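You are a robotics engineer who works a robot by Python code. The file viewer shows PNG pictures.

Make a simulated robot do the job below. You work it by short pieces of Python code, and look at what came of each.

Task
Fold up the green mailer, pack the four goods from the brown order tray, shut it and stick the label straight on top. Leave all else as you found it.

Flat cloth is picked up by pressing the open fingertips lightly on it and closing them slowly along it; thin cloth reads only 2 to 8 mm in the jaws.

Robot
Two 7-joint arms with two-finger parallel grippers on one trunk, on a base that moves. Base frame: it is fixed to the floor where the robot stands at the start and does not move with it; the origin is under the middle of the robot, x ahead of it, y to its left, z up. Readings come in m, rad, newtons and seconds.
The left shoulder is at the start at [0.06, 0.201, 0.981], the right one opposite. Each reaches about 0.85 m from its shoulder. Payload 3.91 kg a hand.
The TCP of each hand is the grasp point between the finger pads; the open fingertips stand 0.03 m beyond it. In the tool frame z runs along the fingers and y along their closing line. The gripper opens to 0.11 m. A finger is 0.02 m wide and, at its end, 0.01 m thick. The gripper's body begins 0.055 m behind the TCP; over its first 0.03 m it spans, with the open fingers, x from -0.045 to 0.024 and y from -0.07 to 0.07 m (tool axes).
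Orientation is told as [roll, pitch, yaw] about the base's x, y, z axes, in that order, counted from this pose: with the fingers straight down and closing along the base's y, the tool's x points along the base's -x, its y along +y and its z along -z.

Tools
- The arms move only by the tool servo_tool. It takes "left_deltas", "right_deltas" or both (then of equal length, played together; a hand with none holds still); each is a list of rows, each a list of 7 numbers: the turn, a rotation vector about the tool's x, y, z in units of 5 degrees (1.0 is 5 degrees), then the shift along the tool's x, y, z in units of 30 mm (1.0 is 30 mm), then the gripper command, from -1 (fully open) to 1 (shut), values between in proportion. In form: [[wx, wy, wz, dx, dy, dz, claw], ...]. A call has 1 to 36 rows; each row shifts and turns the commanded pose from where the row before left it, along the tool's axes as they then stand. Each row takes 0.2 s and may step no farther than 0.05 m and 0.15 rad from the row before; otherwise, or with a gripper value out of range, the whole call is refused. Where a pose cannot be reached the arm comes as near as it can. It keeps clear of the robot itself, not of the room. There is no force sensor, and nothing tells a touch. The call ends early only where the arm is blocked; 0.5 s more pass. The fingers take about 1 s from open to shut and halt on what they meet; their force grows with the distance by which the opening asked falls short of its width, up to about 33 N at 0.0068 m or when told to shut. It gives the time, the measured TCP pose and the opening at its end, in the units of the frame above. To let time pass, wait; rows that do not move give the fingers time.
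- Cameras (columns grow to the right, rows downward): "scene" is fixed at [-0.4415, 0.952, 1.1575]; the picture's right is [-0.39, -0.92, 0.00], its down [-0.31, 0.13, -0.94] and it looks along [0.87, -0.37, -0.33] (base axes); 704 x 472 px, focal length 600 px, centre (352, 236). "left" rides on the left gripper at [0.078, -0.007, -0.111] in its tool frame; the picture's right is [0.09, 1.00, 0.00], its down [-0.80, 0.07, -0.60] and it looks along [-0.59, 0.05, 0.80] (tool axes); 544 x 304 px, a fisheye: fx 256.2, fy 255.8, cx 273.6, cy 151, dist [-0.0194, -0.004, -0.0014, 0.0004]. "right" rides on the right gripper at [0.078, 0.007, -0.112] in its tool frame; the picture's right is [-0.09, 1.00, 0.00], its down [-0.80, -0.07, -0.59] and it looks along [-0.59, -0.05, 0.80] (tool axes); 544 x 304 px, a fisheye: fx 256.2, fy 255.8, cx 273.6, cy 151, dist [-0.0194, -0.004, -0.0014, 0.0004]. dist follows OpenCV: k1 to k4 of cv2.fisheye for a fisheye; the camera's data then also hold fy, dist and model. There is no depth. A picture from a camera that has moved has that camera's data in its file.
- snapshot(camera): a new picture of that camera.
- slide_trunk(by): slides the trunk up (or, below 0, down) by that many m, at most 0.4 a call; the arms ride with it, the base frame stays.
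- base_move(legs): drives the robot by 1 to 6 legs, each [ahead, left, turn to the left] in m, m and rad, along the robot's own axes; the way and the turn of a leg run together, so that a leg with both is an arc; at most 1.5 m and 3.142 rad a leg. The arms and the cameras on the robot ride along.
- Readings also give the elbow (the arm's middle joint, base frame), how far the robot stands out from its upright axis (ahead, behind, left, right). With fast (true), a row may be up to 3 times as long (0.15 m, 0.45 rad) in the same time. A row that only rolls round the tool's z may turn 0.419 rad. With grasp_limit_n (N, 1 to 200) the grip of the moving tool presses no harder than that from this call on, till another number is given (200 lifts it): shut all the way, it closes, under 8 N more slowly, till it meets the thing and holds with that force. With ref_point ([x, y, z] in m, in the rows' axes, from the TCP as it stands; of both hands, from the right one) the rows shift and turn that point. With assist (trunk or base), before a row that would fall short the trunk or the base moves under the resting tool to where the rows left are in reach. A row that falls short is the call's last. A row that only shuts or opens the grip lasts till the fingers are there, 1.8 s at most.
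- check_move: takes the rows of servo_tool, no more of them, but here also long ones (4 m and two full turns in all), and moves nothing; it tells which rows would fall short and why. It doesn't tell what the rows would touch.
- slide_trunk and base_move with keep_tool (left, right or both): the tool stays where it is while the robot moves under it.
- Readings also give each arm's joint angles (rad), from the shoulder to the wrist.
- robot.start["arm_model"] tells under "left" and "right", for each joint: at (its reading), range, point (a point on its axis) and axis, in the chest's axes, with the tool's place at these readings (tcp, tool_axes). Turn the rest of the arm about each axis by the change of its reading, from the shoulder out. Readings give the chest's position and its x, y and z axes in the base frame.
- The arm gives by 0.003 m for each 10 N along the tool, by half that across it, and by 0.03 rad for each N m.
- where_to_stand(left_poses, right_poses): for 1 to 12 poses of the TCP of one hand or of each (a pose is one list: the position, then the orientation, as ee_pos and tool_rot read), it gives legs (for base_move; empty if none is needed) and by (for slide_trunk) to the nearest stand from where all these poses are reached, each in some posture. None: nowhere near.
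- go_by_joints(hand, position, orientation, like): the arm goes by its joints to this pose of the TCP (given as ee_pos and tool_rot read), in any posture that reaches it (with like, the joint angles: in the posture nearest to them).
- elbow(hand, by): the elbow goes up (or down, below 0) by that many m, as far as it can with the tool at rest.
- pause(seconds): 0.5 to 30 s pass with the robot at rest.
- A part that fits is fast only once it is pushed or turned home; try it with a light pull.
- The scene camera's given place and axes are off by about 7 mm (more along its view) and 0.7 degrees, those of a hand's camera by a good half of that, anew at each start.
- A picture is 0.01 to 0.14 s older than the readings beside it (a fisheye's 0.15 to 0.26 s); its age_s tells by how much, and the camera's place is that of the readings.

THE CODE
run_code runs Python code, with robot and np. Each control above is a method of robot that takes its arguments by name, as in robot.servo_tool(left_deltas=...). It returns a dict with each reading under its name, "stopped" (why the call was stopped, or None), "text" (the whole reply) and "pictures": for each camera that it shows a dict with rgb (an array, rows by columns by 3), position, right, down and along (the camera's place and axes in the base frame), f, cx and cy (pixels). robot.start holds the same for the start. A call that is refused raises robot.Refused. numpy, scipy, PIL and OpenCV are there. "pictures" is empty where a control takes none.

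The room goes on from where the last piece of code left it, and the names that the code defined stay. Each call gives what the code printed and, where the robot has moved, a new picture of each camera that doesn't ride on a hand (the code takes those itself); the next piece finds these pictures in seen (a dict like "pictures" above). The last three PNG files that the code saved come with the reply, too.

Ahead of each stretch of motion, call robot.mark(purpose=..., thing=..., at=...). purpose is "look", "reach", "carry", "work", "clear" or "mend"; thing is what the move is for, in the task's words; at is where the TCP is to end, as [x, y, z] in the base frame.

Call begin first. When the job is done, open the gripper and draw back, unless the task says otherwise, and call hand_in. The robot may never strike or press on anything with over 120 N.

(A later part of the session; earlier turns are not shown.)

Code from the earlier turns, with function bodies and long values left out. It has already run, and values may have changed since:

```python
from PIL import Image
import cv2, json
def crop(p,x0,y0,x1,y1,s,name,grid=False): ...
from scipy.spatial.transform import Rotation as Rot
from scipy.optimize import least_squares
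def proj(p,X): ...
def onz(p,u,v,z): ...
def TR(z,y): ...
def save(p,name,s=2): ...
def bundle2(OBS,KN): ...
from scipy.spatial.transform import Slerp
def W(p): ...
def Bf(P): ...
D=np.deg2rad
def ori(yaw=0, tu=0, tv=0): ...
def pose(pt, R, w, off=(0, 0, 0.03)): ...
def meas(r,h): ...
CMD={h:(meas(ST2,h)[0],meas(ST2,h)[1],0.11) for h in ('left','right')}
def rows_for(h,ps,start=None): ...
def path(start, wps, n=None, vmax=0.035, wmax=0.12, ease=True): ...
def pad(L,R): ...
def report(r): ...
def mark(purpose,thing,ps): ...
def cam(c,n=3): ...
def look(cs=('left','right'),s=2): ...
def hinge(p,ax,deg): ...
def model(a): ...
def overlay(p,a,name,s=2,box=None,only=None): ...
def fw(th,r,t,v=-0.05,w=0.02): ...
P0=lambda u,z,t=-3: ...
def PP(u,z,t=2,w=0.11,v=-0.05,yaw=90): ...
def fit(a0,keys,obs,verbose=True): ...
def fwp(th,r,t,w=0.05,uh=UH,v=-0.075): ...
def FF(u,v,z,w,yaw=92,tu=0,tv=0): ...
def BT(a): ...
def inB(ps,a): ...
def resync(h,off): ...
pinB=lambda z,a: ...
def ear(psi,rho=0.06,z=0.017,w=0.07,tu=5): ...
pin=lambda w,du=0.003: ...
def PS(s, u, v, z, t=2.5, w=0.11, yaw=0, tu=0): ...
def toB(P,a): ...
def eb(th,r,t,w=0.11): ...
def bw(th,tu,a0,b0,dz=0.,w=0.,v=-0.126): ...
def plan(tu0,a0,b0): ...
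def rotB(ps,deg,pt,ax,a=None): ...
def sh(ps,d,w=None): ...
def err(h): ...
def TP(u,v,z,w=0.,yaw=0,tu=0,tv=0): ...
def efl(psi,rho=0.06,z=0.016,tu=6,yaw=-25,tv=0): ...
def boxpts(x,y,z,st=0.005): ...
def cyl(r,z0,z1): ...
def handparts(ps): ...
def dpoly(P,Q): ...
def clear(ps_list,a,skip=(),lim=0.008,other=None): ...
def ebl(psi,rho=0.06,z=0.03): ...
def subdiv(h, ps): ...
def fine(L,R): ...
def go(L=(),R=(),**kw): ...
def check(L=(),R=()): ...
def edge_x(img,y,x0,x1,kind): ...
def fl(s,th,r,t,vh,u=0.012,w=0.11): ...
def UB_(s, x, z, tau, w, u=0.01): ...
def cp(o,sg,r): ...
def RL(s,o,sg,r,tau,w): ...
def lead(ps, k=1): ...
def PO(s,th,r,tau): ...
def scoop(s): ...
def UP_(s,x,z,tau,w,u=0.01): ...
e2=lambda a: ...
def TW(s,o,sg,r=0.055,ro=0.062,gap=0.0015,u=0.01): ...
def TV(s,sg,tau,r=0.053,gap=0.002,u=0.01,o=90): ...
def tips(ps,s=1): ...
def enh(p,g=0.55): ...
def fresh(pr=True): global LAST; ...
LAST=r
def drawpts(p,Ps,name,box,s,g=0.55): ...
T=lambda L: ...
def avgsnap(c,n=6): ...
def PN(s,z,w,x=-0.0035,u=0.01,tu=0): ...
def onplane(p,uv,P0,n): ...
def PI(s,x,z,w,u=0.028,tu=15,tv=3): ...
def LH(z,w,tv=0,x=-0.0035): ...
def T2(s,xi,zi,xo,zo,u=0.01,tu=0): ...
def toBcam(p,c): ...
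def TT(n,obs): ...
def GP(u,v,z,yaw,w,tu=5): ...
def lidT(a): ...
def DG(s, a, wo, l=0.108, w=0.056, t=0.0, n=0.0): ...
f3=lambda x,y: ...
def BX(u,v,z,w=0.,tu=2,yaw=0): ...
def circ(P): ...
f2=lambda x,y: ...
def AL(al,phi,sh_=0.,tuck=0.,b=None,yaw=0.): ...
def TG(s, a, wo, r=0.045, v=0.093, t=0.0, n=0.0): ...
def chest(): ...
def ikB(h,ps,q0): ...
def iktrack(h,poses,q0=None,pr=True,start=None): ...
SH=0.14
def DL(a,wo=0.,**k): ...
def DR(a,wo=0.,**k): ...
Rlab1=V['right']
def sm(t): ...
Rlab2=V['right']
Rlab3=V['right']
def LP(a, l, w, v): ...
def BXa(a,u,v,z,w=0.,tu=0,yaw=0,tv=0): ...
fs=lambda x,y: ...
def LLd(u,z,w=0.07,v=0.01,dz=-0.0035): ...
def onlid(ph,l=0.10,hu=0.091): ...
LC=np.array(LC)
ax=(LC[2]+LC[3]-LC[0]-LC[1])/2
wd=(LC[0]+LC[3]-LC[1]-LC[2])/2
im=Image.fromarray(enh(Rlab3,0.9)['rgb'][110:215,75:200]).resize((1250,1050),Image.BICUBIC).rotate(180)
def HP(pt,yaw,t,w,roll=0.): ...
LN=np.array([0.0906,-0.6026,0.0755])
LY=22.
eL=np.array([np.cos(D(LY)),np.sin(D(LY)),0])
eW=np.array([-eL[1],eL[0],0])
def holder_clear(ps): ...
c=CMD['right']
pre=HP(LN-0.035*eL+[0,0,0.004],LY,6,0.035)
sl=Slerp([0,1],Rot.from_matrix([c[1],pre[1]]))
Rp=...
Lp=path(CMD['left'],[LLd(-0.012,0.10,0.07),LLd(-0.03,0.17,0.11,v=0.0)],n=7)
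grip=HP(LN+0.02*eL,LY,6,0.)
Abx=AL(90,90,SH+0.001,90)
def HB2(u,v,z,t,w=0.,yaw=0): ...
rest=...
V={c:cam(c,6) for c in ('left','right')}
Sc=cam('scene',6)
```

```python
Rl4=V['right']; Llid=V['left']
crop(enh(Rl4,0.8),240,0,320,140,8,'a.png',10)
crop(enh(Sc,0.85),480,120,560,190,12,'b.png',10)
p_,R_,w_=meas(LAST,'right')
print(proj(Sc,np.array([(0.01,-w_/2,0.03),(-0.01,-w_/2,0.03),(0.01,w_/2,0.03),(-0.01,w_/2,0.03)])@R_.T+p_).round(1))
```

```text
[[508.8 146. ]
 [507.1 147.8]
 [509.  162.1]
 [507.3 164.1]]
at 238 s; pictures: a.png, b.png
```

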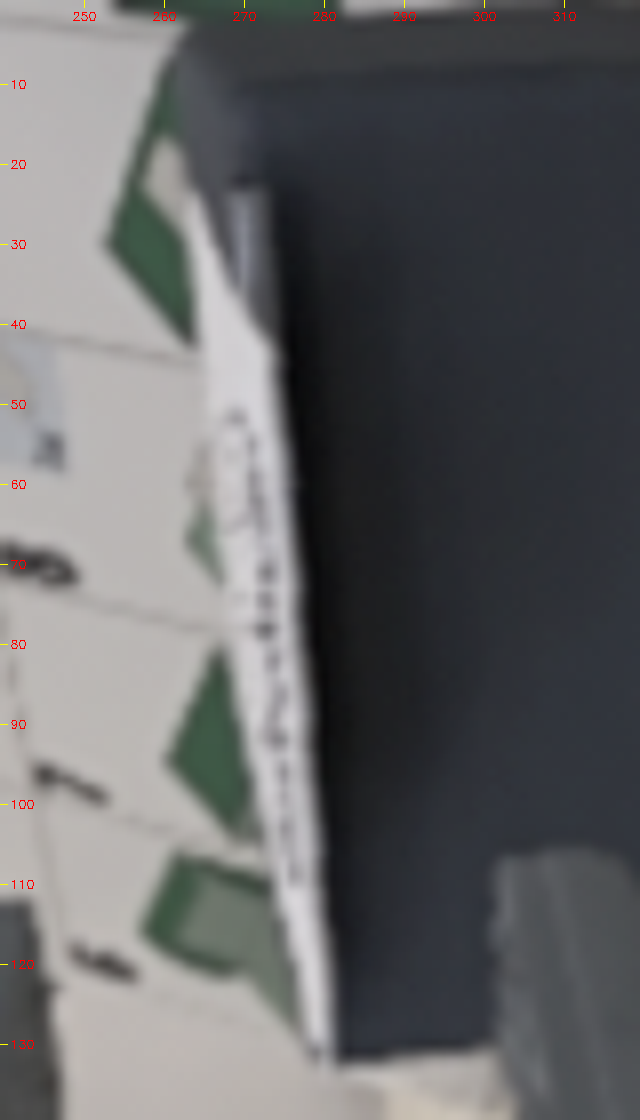

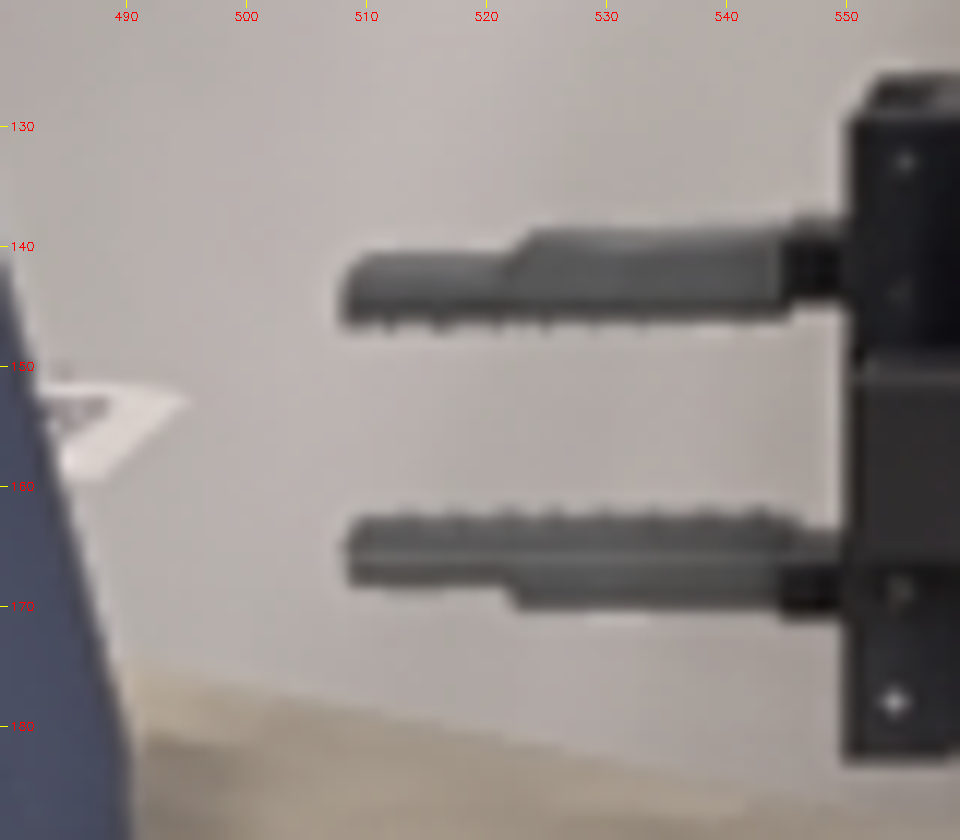

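```python
obsL=[(0,Rlab1,68.3,182.7,.5),(0,Rlab2,47.7,156,.5),(0,Rlab3,16.5,156.6,.5),(0,Sc,488.5,159.4,1),(0,Rl4,280.8,132,1.5),
(1,Rlab1,60.2,196,.5),(1,Rlab2,44.3,168.2,.5),(1,Rlab3,18,162.6,.5),(1,Sc,495.8,152.7,1),(1,Rl4,273.8,43.5,1.5),
(2,Rlab1,97.2,228.5,.5),(2,Rlab2,86.5,186,.5),(2,Rlab3,64,161.5,.5),(2,Sc,445,147.3,1),(2,Rl4,263.5,22.5,1.5),
(3,Rlab1,109.2,218.2,.5),(3,Rlab2,95.8,176,.5),(3,Rlab3,69.3,155,.5),(3,Sc,434.8,154.5,1)]
def labC(x):
    u,v,z,y,l,w=x; e=np.array([np.cos(D(y)),np.sin(D(y)),0]); n=np.array([-e[1],e[0],0]); c=np.array([u,v,z])
    return np.array([c+n*w/2,c-n*w/2,c-n*w/2+e*l,c+n*w/2+e*l])
s_=least_squares(lambda x:np.concatenate([(proj(p,labC(x)[i])[0]-(u,v))*k for i,p,u,v,k in obsL]),[0.0906,-0.6026,0.075,22,0.115,0.075],x_scale=[.001,.001,.001,1,.001,.001])
print(s_.x.round(4),s_.fun.round(1))
LN=np.array(s_.x[:3]); LY=s_.x[3]; eL=np.array([np.cos(D(LY)),np.sin(D(LY)),0]); eW=np.array([-eL[1],eL[0],0])
for nm,uv,pl_ in [('bar right end',(273,23),-0.045),('holder near-right bottom',(355,9),None),('holder near-left bottom',(350,124.5),None)]:
    X=onz(Rl4,*uv,LN[2]-0.002 if pl_ else 0.002); print(nm,round((X-LN)@eL,4),round((X-LN)@eW,4))
X=TT('bar end',[(Rlab1,78.5,190),(Rlab2,59.5,159.5),(Rlab3,28.7,154.7),(Sc,474,159.3)]); print((X-LN)@eL,(X-LN)@eW)
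X=onplane(Rl4,(272.5,22.5),LN-0.045*eW,eW); print('bar on side plane',(X-LN)@eL,X[2])
```

```text
[ 0.0939 -0.6073  0.0745 21.6801  0.1155  0.0736] [ 0.2  0.7 -0.7  0.3  0.7 -0.2  0.3 -0.5  0.1  0.2  0.8  0.6 -0.4 -0.2  0.7 -0.5  0.3 -0.5 -0.6  0.1  1.2 -0.1 -0.1 -0.5  0.7 -1.1  0.1  0.6  0.8 -0.3  0.5
  0.4 -0.8  0.2  0.6 -0.5  0.8 -0.3]
bar right end 0.0136 -0.0497
holder near-right bottom 0.0316 -0.057
holder near-left bottom 0.0313 0.0571
bar end [ 0.0996 -0.5498  0.075 ] [array([ 1.2, -0. ]), array([-1.4, -0.3]), array([1.2, 0.1]), array([ 0.7, -0.4])]
0.026535667582188904 0.051298805377215276
bar on side plane 0.04944720547099165 0.07010788870132881
at 238 s; pictures: none, as the robot has not moved
```

```python
G0=LN+0.017*eL-0.0012*eW+[0,0,0.0003]
grip=HP(G0,LY,6,0.02)
Rp=path(CMD['right'],[HP(LN-0.008*eL-0.0012*eW+[0,0,0.0015],LY,6,0.022),grip],n=4)+[grip[:2]+(0.,)]
print(holder_clear(Rp))
mark('reach','label',grip); r=go(R=Rp)
Rl5=cam('right',6); drawpts(Rl5,[labC(s_.x)],'a.png',(140,0,410,210),5,0.8)
Sc=cam('scene',6); crop(enh(Sc,0.85),470,120,550,190,12,'b.png',10)
p_,R_,w_=meas(LAST,'right'); t_=p_+0.03*R_[:,2]-LN; print(t_@eL,t_@eW,t_[2])
```

```text
[(0, 54, 29, 27), (1, 37, 14, 25), (2, 22, 9, 24), (3, 11, 7, 24), (4, 10, 0, 24)]
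left  tip [ 0.0835 -0.0095  0.1693] err_mm [-1.5 -1.9  2.8] rot_deg [0.2 0.1 0. ] w 0.1098 q [-0.79  0.85 -0.53  1.09  0.06  1.42  0.3 ]
right tip [ 0.1111 -0.6012  0.0768] err_mm [0.9 0.8 1.7] rot_deg [ 0.2 -0.7  0.2] w 0.0 q [ 0.93  0.9  -0.26  1.1  -1.52 -1.42 -0.71]
t 240.3 stopped None chest z 0.9805
TEXT: ["right joints allow a turn about the tool's z of: [3.665, -2.269]"]
0.01820015778353587 -0.0007047174068668987 0.0023380719335513306
at 240 s; pictures: scene, a.png, b.png
```

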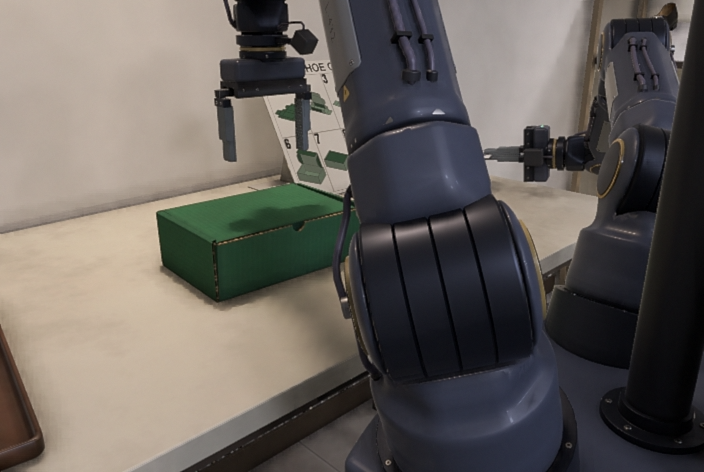

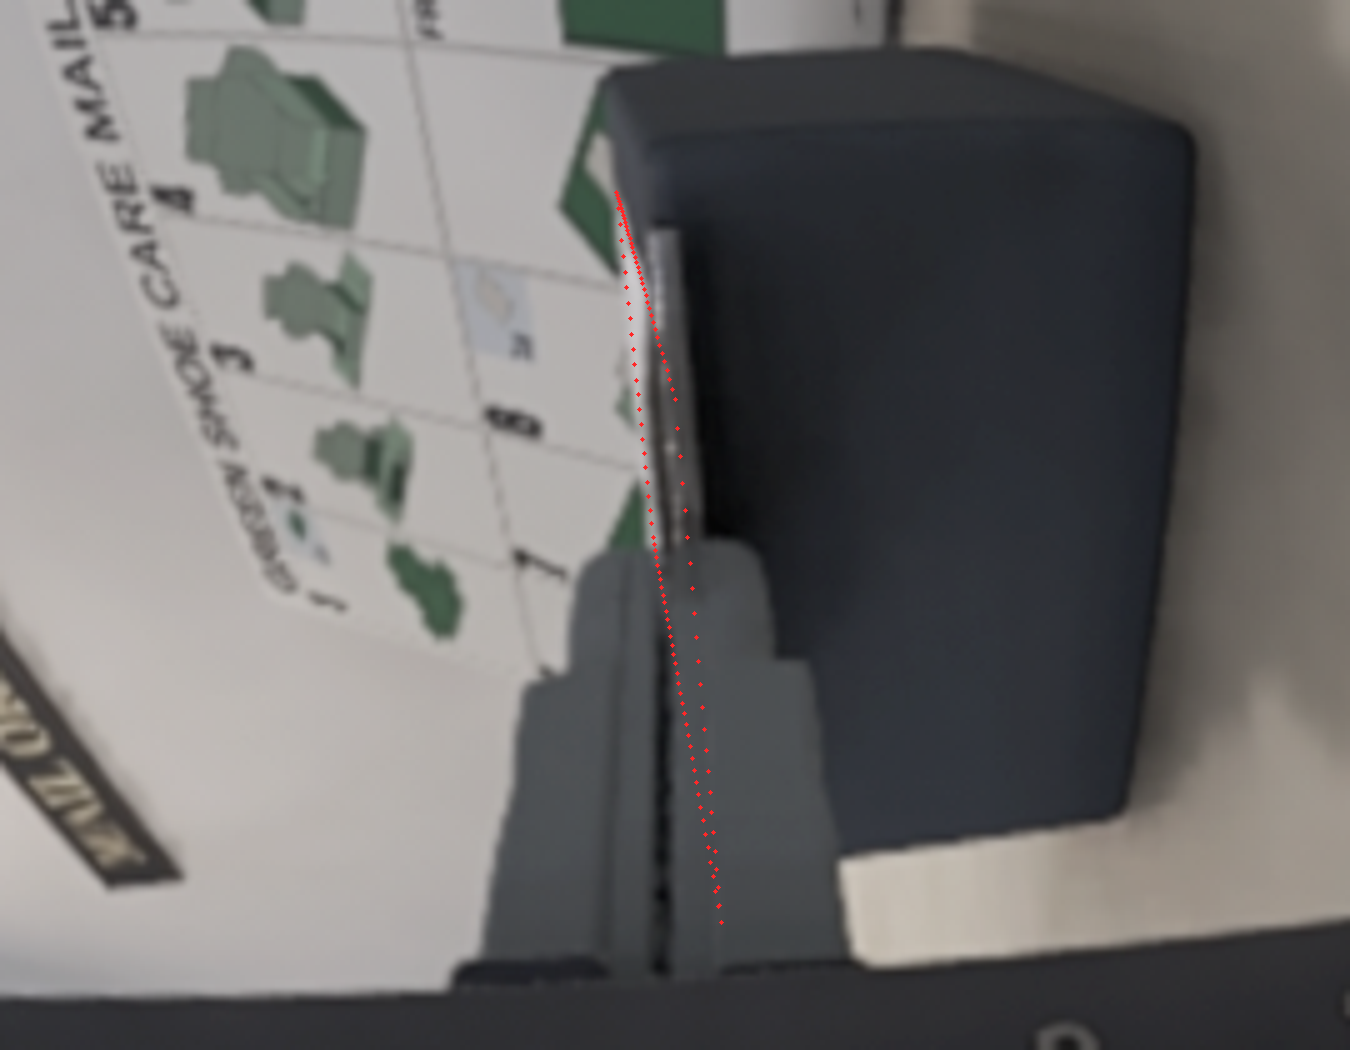

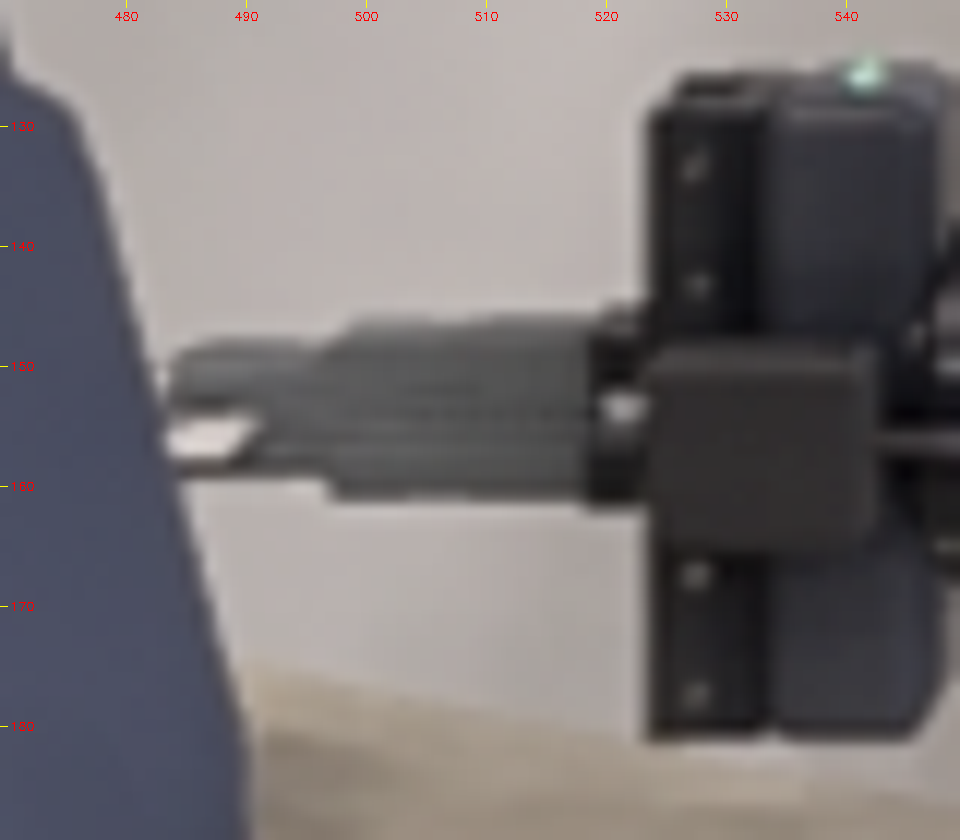

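```python
FE=G0+0.097*eL
def peel(th,r,t): return HP(FE-r*np.cos(D(th))*eL+[0,0,r*np.sin(D(th))],LY,t,0.)
Rp=[peel(2.5,0.0968,8),peel(6,0.0963,12),peel(10,0.0957,16),peel(14,0.095,20)]
mark('carry','label',HB2(-0.035,0,0.10,12)); r=go(R=Rp)
Rl6=cam('right',6); drawpts(Rl6,[labC(s_.x)],'a.png',(140,0,410,210),5,0.8)
Sc=cam('scene',6); crop(enh(Sc,0.85),470,110,550,180,12,'b.png',10)
```

```text
left  tip [ 0.0836 -0.0094  0.1692] err_mm [-1.4 -1.8  2.7] rot_deg [0.2 0.1 0. ] w 0.1098 q [-0.79  0.85 -0.53  1.09  0.06  1.42  0.3 ]
right tip [ 0.114  -0.5988  0.0994] err_mm [-0.7  1.4  1.4] rot_deg [ 0.3 -0.4  0.2] w 0.0 q [ 0.8   0.76 -0.38  1.12 -1.7  -1.3  -0.53]
t 241.5 stopped None chest z 0.9804
TEXT: ["right joints allow a turn about the tool's z of: [3.491, -2.443]"]
at 242 s; pictures: scene, a.png, b.png
```

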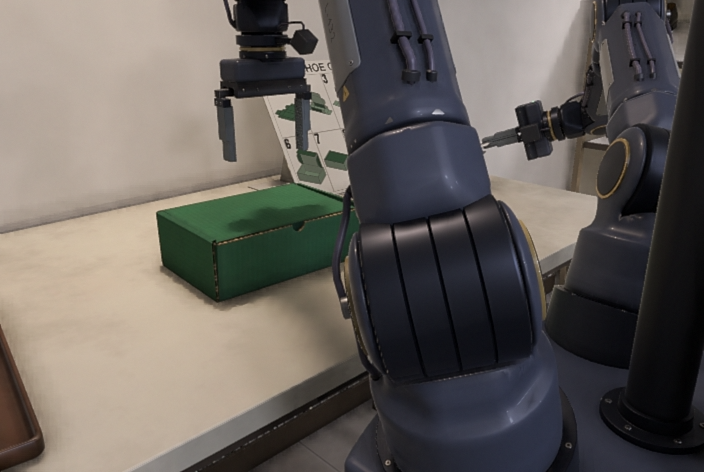

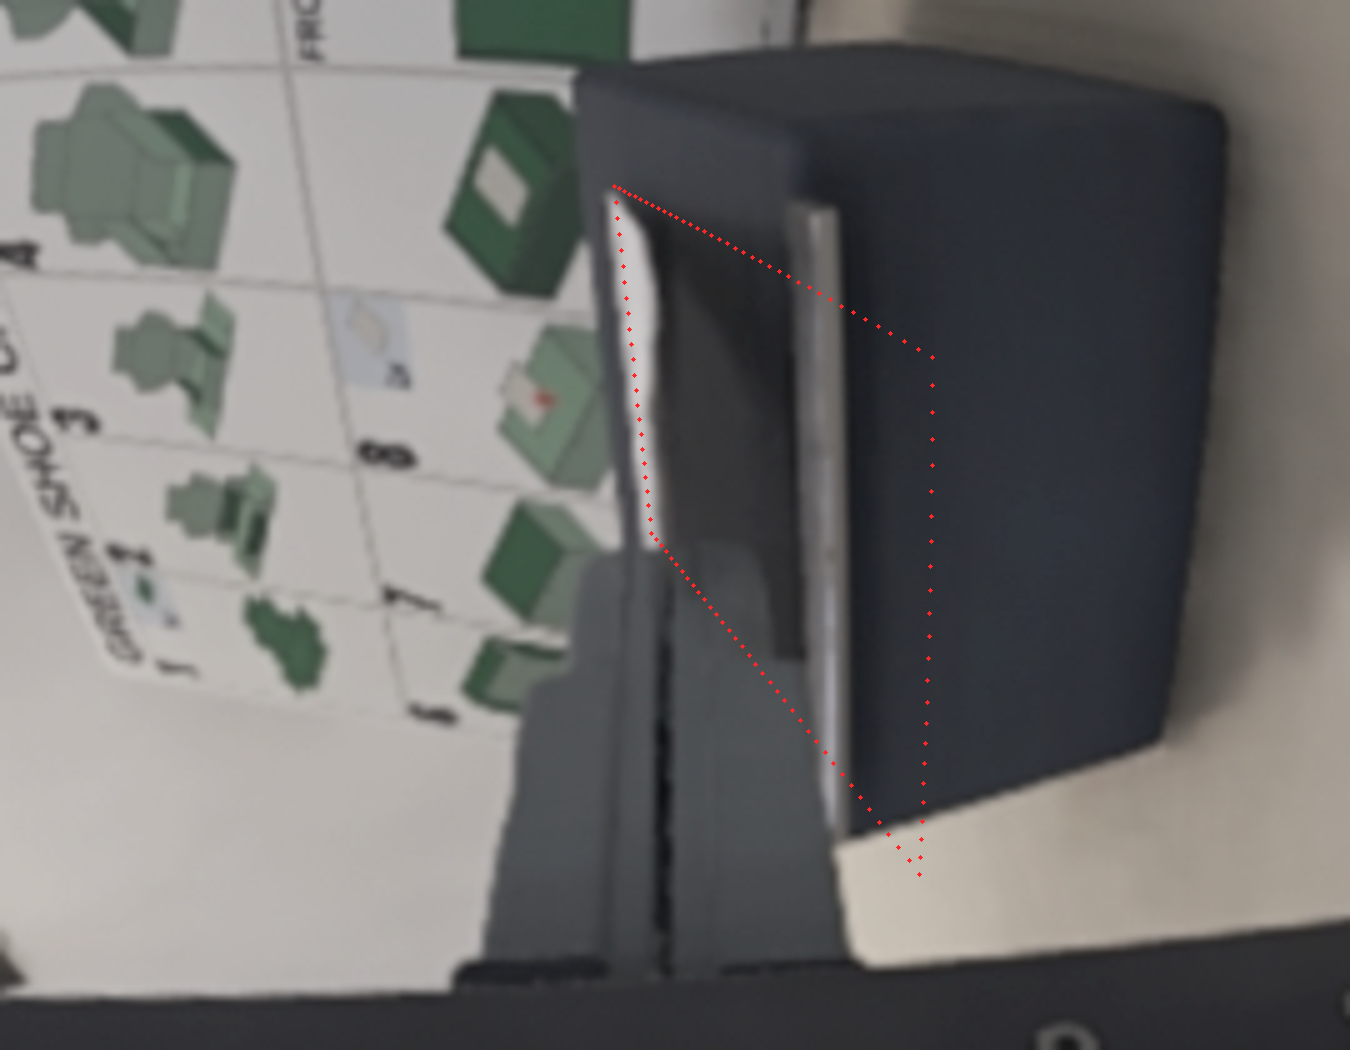

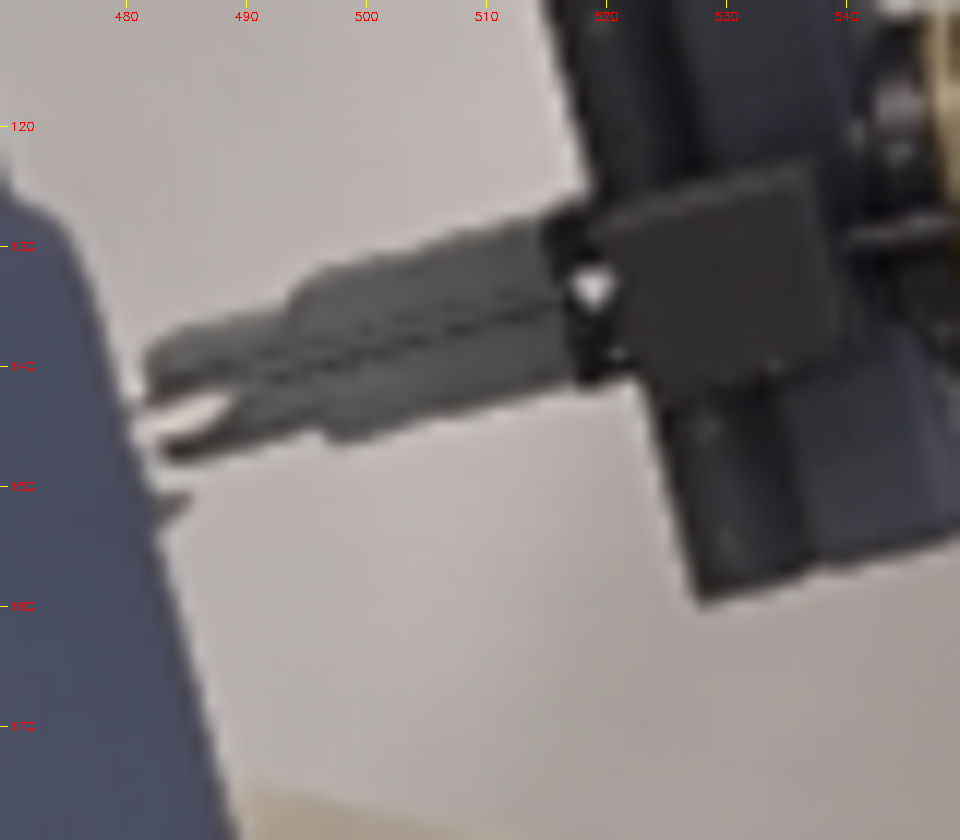

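```python
Rp=[peel(20,0.096,22),peel(27,0.101,22),HP(FE-0.093*eL+[0,0.003,0.062],LY,21,0.),HP(FE-0.10*eL+[0,0.012,0.076],LY,20,0.)]
r=go(R=Rp)
Rl7=cam('right',6); drawpts(Rl7,[labC(s_.x)],'a.png',(140,0,410,210),5,0.8)
save(enh(cam('left',4),0.8),'left.png',2)
```

```text
left  tip [ 0.0835 -0.0095  0.1692] err_mm [-1.5 -1.9  2.7] rot_deg [0.2 0.1 0. ] w 0.1098 q [-0.79  0.85 -0.53  1.09  0.06  1.42  0.3 ]
right tip [ 0.1075 -0.5906  0.1526] err_mm [0.  0.6 1.7] rot_deg [ 0.1 -0.4 -0.1] w 0.0 q [ 0.76  0.64 -0.41  1.17 -1.74 -1.3  -0.46]
t 242.8 stopped None chest z 0.9804
TEXT: ["right joints allow a turn about the tool's z of: [3.316, -2.443]"]
at 243 s; pictures: scene, a.png, left.png
```

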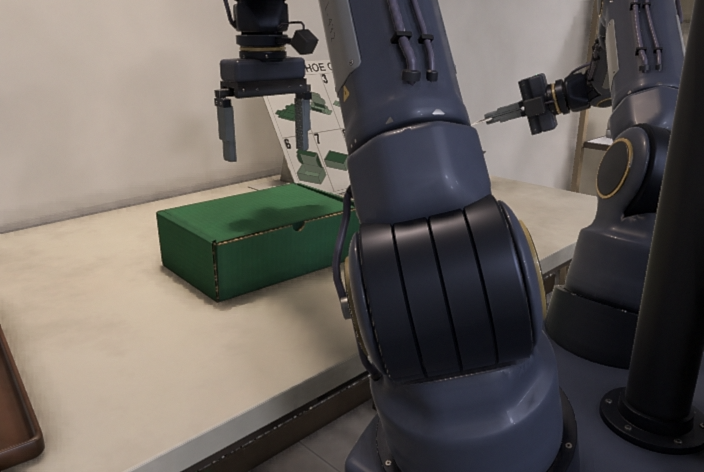

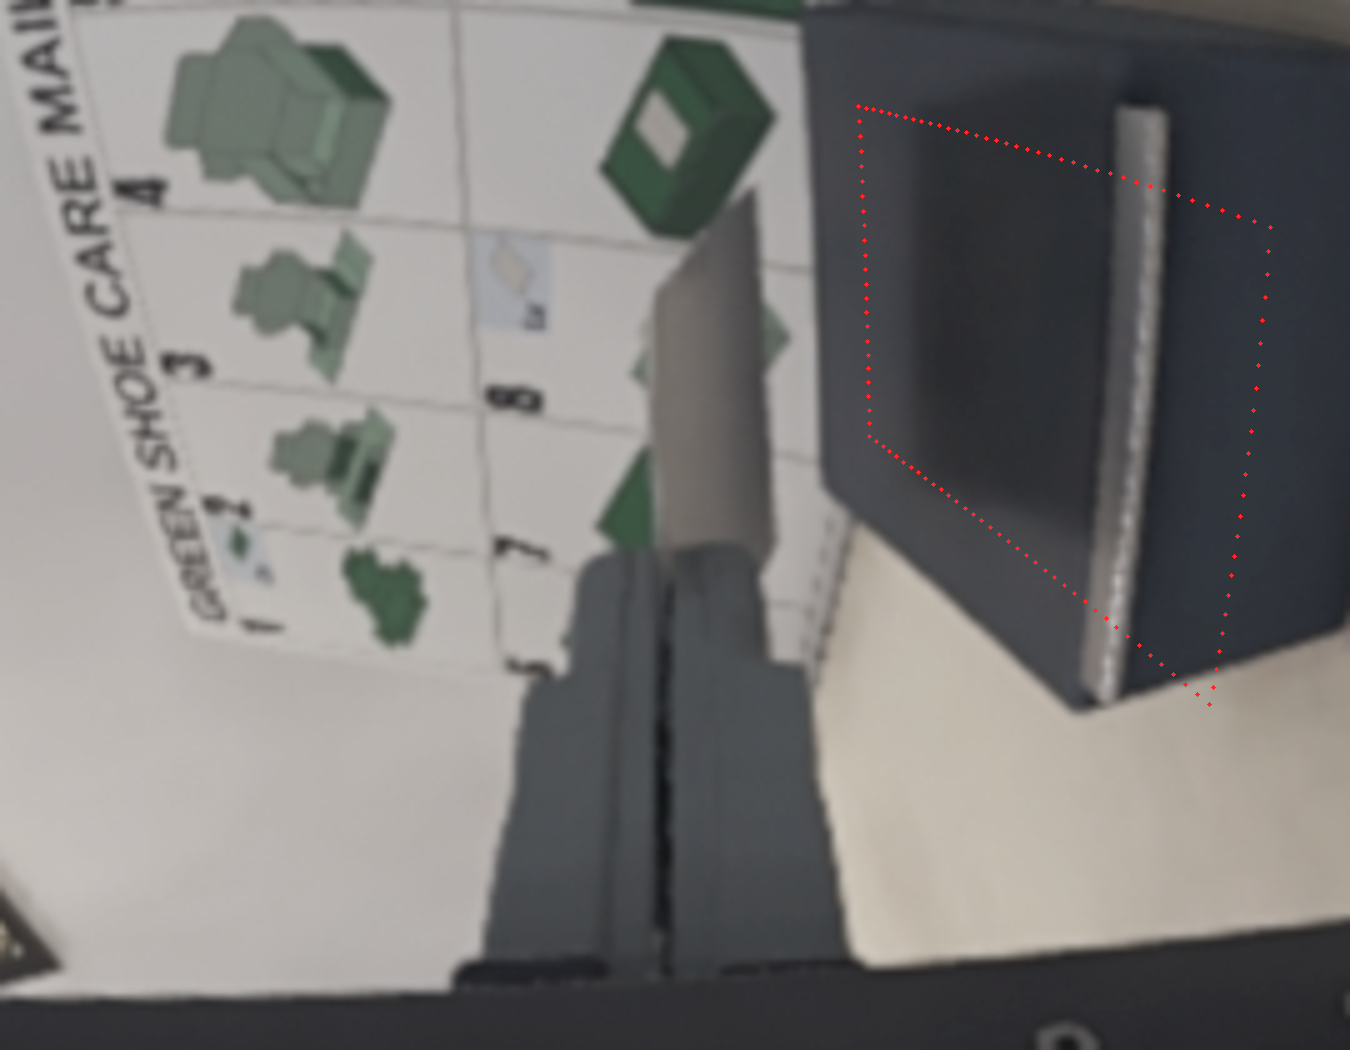

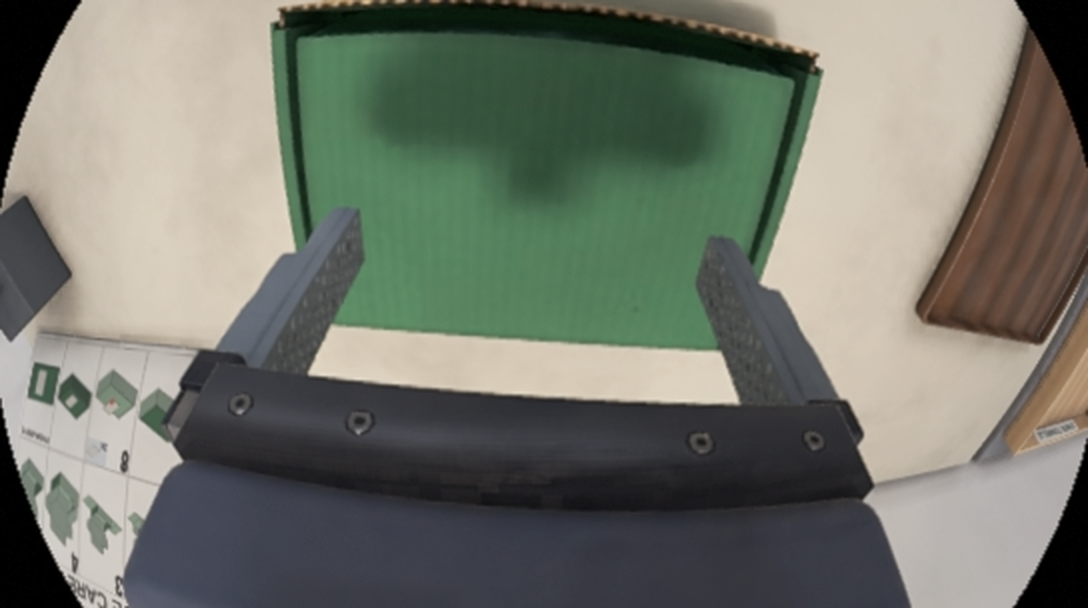

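```python
S=cam('scene',3); Lc=cam('left',3); Rc=cam('right',3)
save(enh(S,0.7),'s.png',2); save(enh(Lc),'l.png',3); save(enh(Rc),'r.png',3)
M=model(Abx)
for k in ['lid','f','b','oL','oR']:
    if k in M: print(k,toB(M[k],Abx).round(4).tolist())
print(list(M.keys()))
```

```text
lid [[0.0899, -0.118, 0.0859], [-0.0751, -0.118, 0.0859], [-0.0751, 0.118, 0.0859], [0.0899, 0.118, 0.0859]]
f [[-0.0835, -0.126, 0.0015], [-0.0878, -0.126, 0.0844], [-0.0878, -0.011, 0.0844], [-0.0873, -0.0, 0.0734], [-0.0878, 0.011, 0.0844], [-0.0878, 0.126, 0.0844], [-0.0835, 0.126, 0.0015]]
b [[0.0855, -0.126, 0.0015], [0.0899, -0.126, 0.0859], [0.0899, 0.126, 0.0859], [0.0855, 0.126, 0.0015]]
oL [[-0.0845, 0.128, 0.0015], [-0.0845, 0.128, 0.0855], [0.0865, 0.128, 0.0855], [0.0865, 0.128, 0.0015]]
oR [[-0.0845, -0.128, 0.0015], [-0.0845, -0.128, 0.0855], [0.0865, -0.128, 0.0855], [0.0865, -0.128, 0.0015]]
['base', 'f', 'b', 'lid', 'tuck', 'efL', 'ebL', 'oL', 'iL', 'dL', 'slotLF', 'slotLB', 'efR', 'ebR', 'oR', 'iR', 'dR', 'slotRF', 'slotRB']
at 243 s; pictures: s.png, l.png, r.png
```

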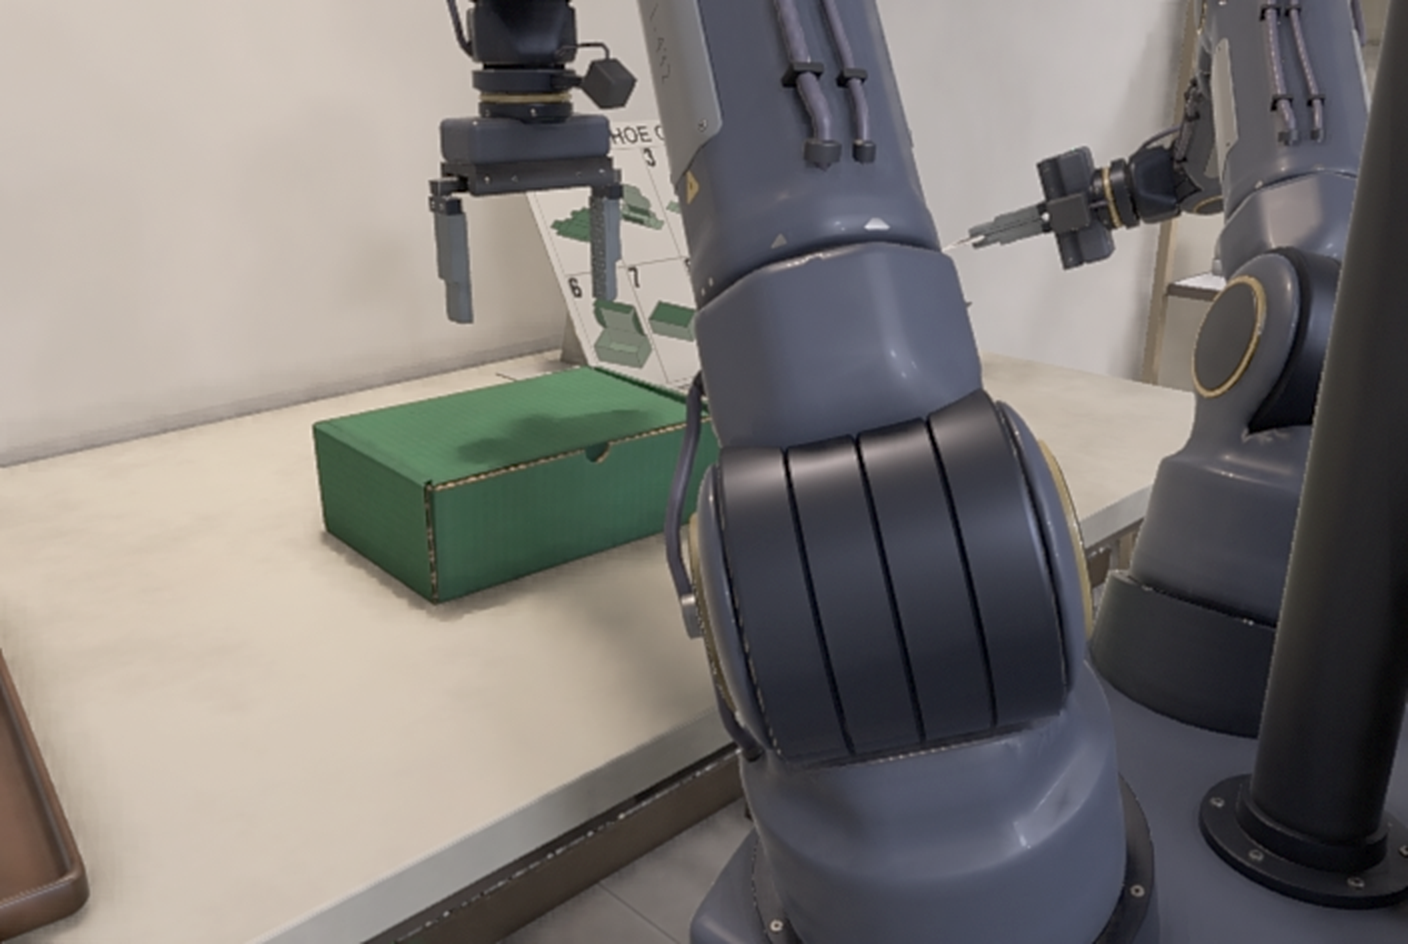

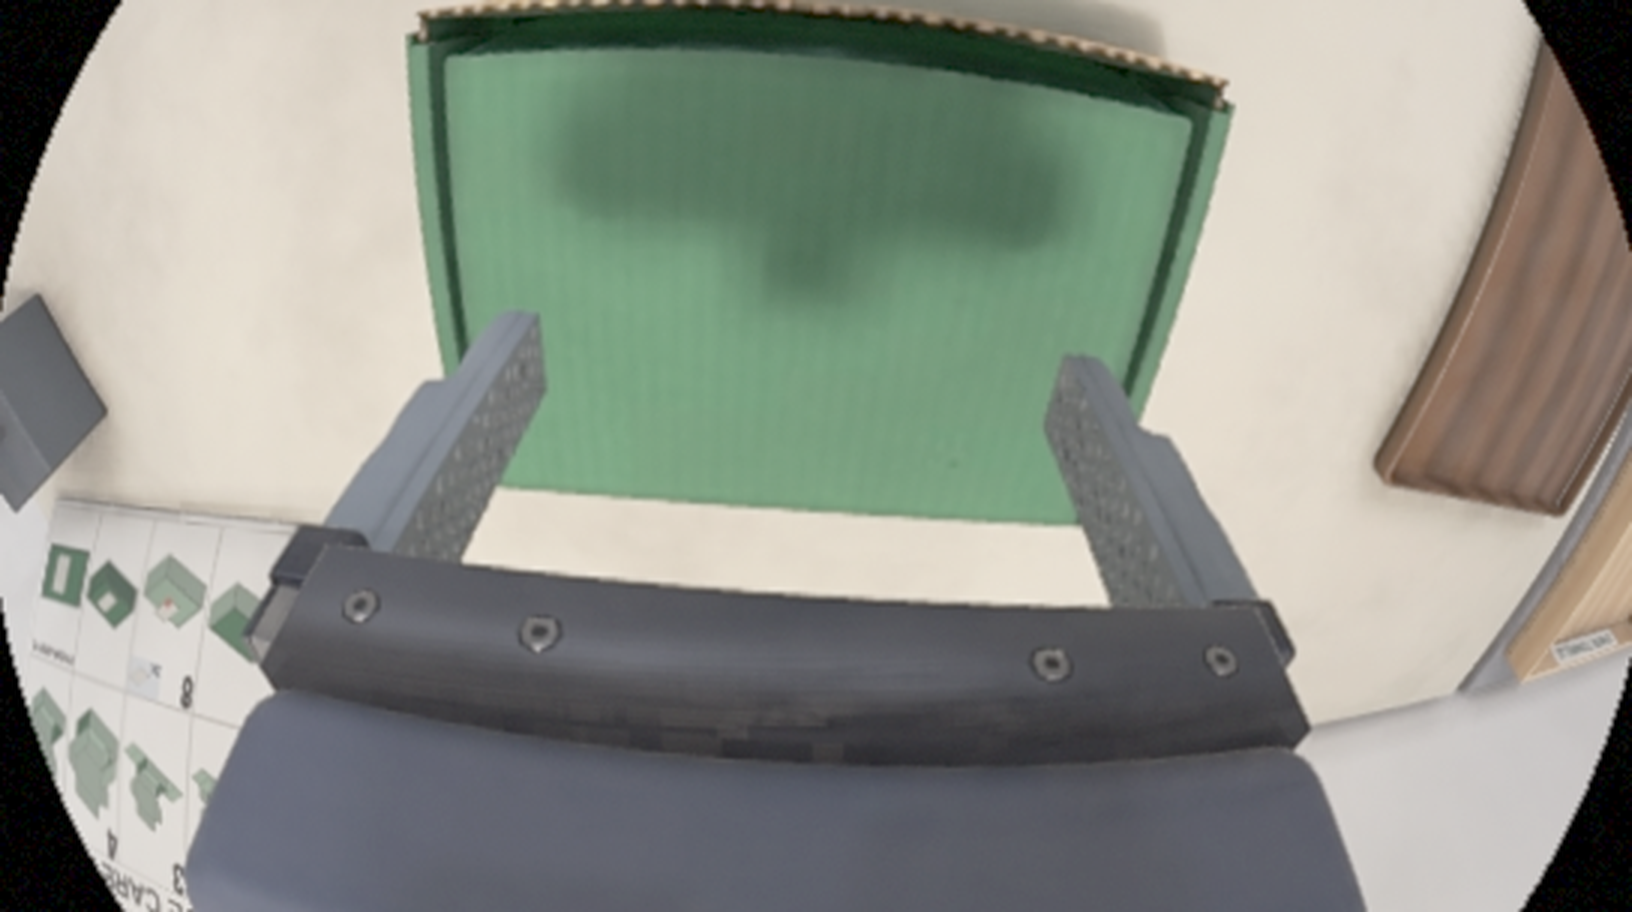

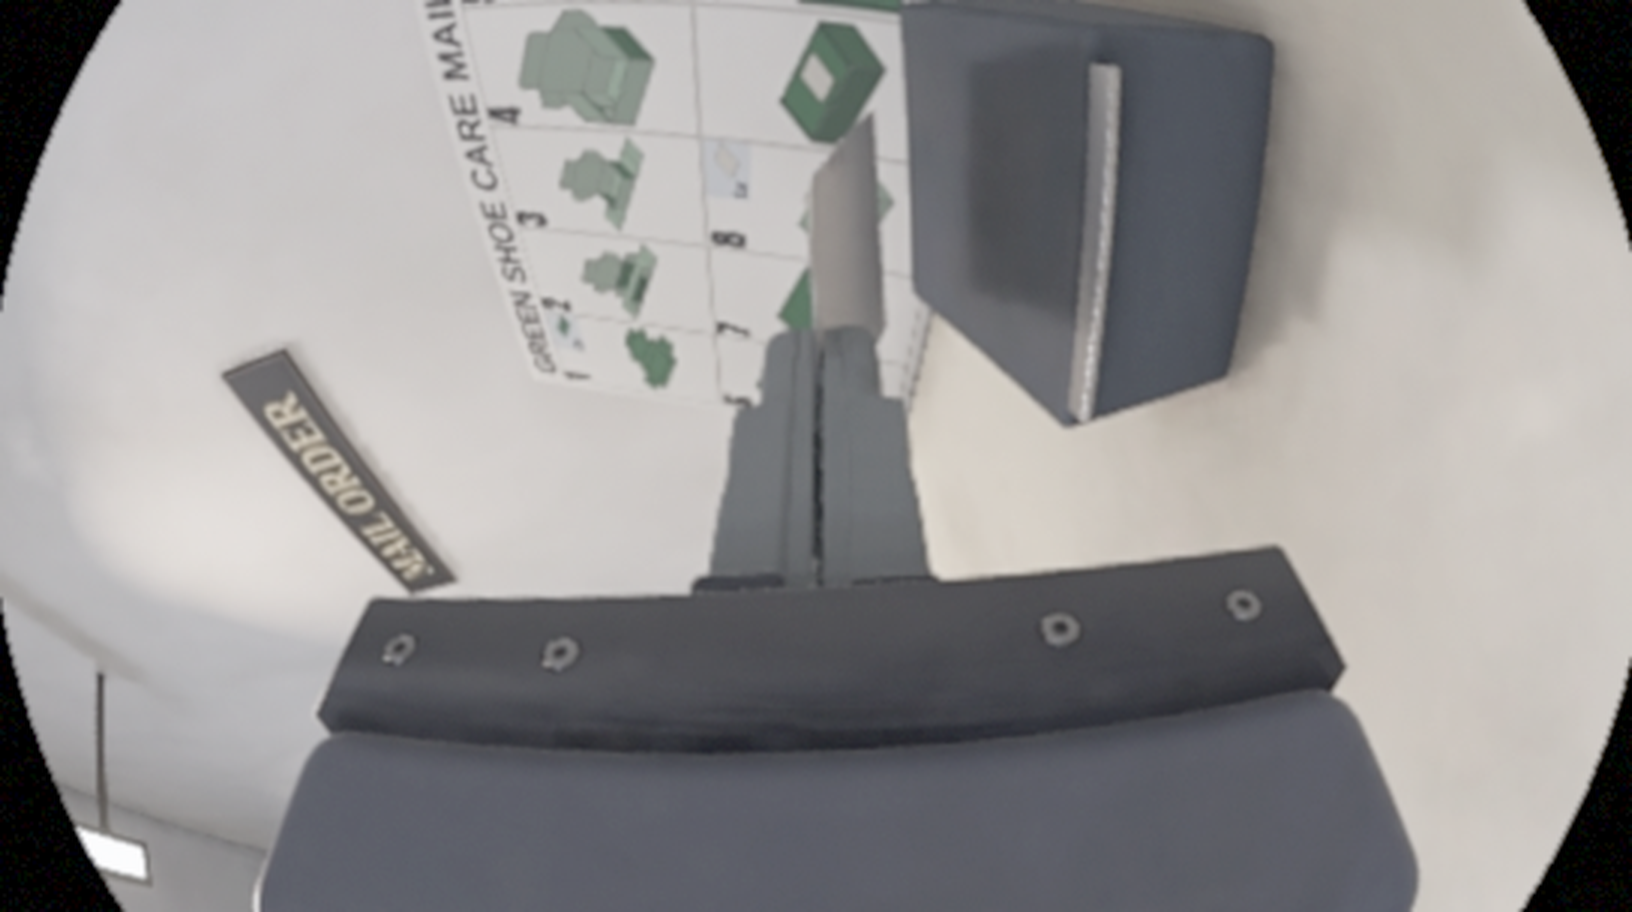

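```python
Rc=cam('right',8)
im=Image.fromarray(enh(Rc,0.7)['rgb'][0:130,215:320]).resize((105*9,130*9),Image.BICUBIC).rotate(-90,expand=True); im.save('card.png')
Lc=cam('left',8)
im=Image.fromarray(enh(Lc,0.7)['rgb'][160:304,0:100]).resize((100*8,144*8),Image.BICUBIC).rotate(180,expand=True); im.save('card2.png')
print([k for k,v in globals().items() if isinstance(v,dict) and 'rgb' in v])
```

```text
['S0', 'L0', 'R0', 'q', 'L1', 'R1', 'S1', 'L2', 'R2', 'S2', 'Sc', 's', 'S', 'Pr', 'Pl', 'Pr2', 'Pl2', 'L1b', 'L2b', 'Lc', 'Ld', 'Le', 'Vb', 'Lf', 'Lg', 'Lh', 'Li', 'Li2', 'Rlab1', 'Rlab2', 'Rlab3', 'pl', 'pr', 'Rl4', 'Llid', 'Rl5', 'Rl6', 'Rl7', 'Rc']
at 243 s; pictures: card.png, card2.png
```

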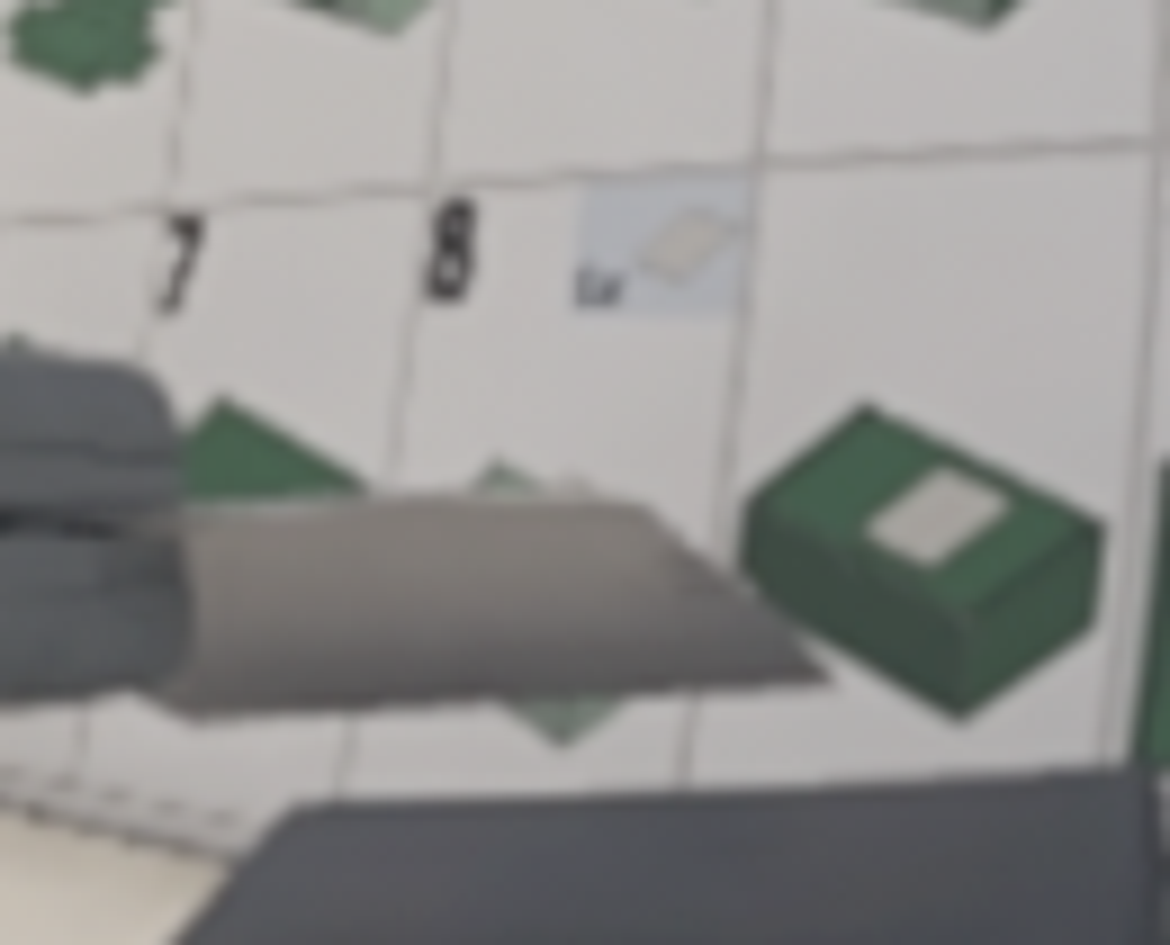

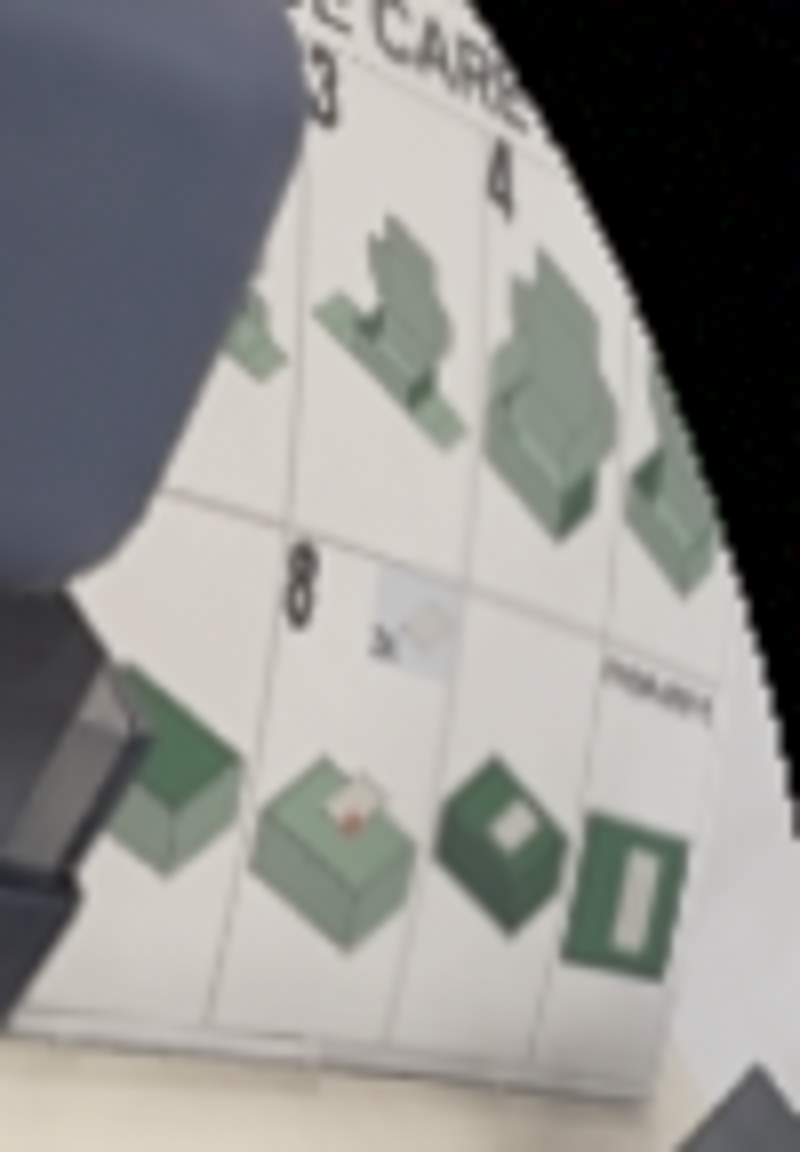

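```python
names=['Rlab1','Rlab2','Rlab3','Rl4','Rl5','Rl6','Rl7','Llid','S0','R0','R1','R2']
ims=[]
for n in names:
    p=globals()[n]
    im=Image.fromarray(enh(p,0.7)['rgb']).resize((544,304))
    a=np.array(im); cv2.putText(a,n,(5,20),0,0.7,(255,0,0),2); ims.append(a)
G=np.vstack([np.hstack(ims[i:i+3]) for i in range(0,12,3)])
Image.fromarray(G).save('all.png')
```

```text
at 243 s; pictures: all.png
```

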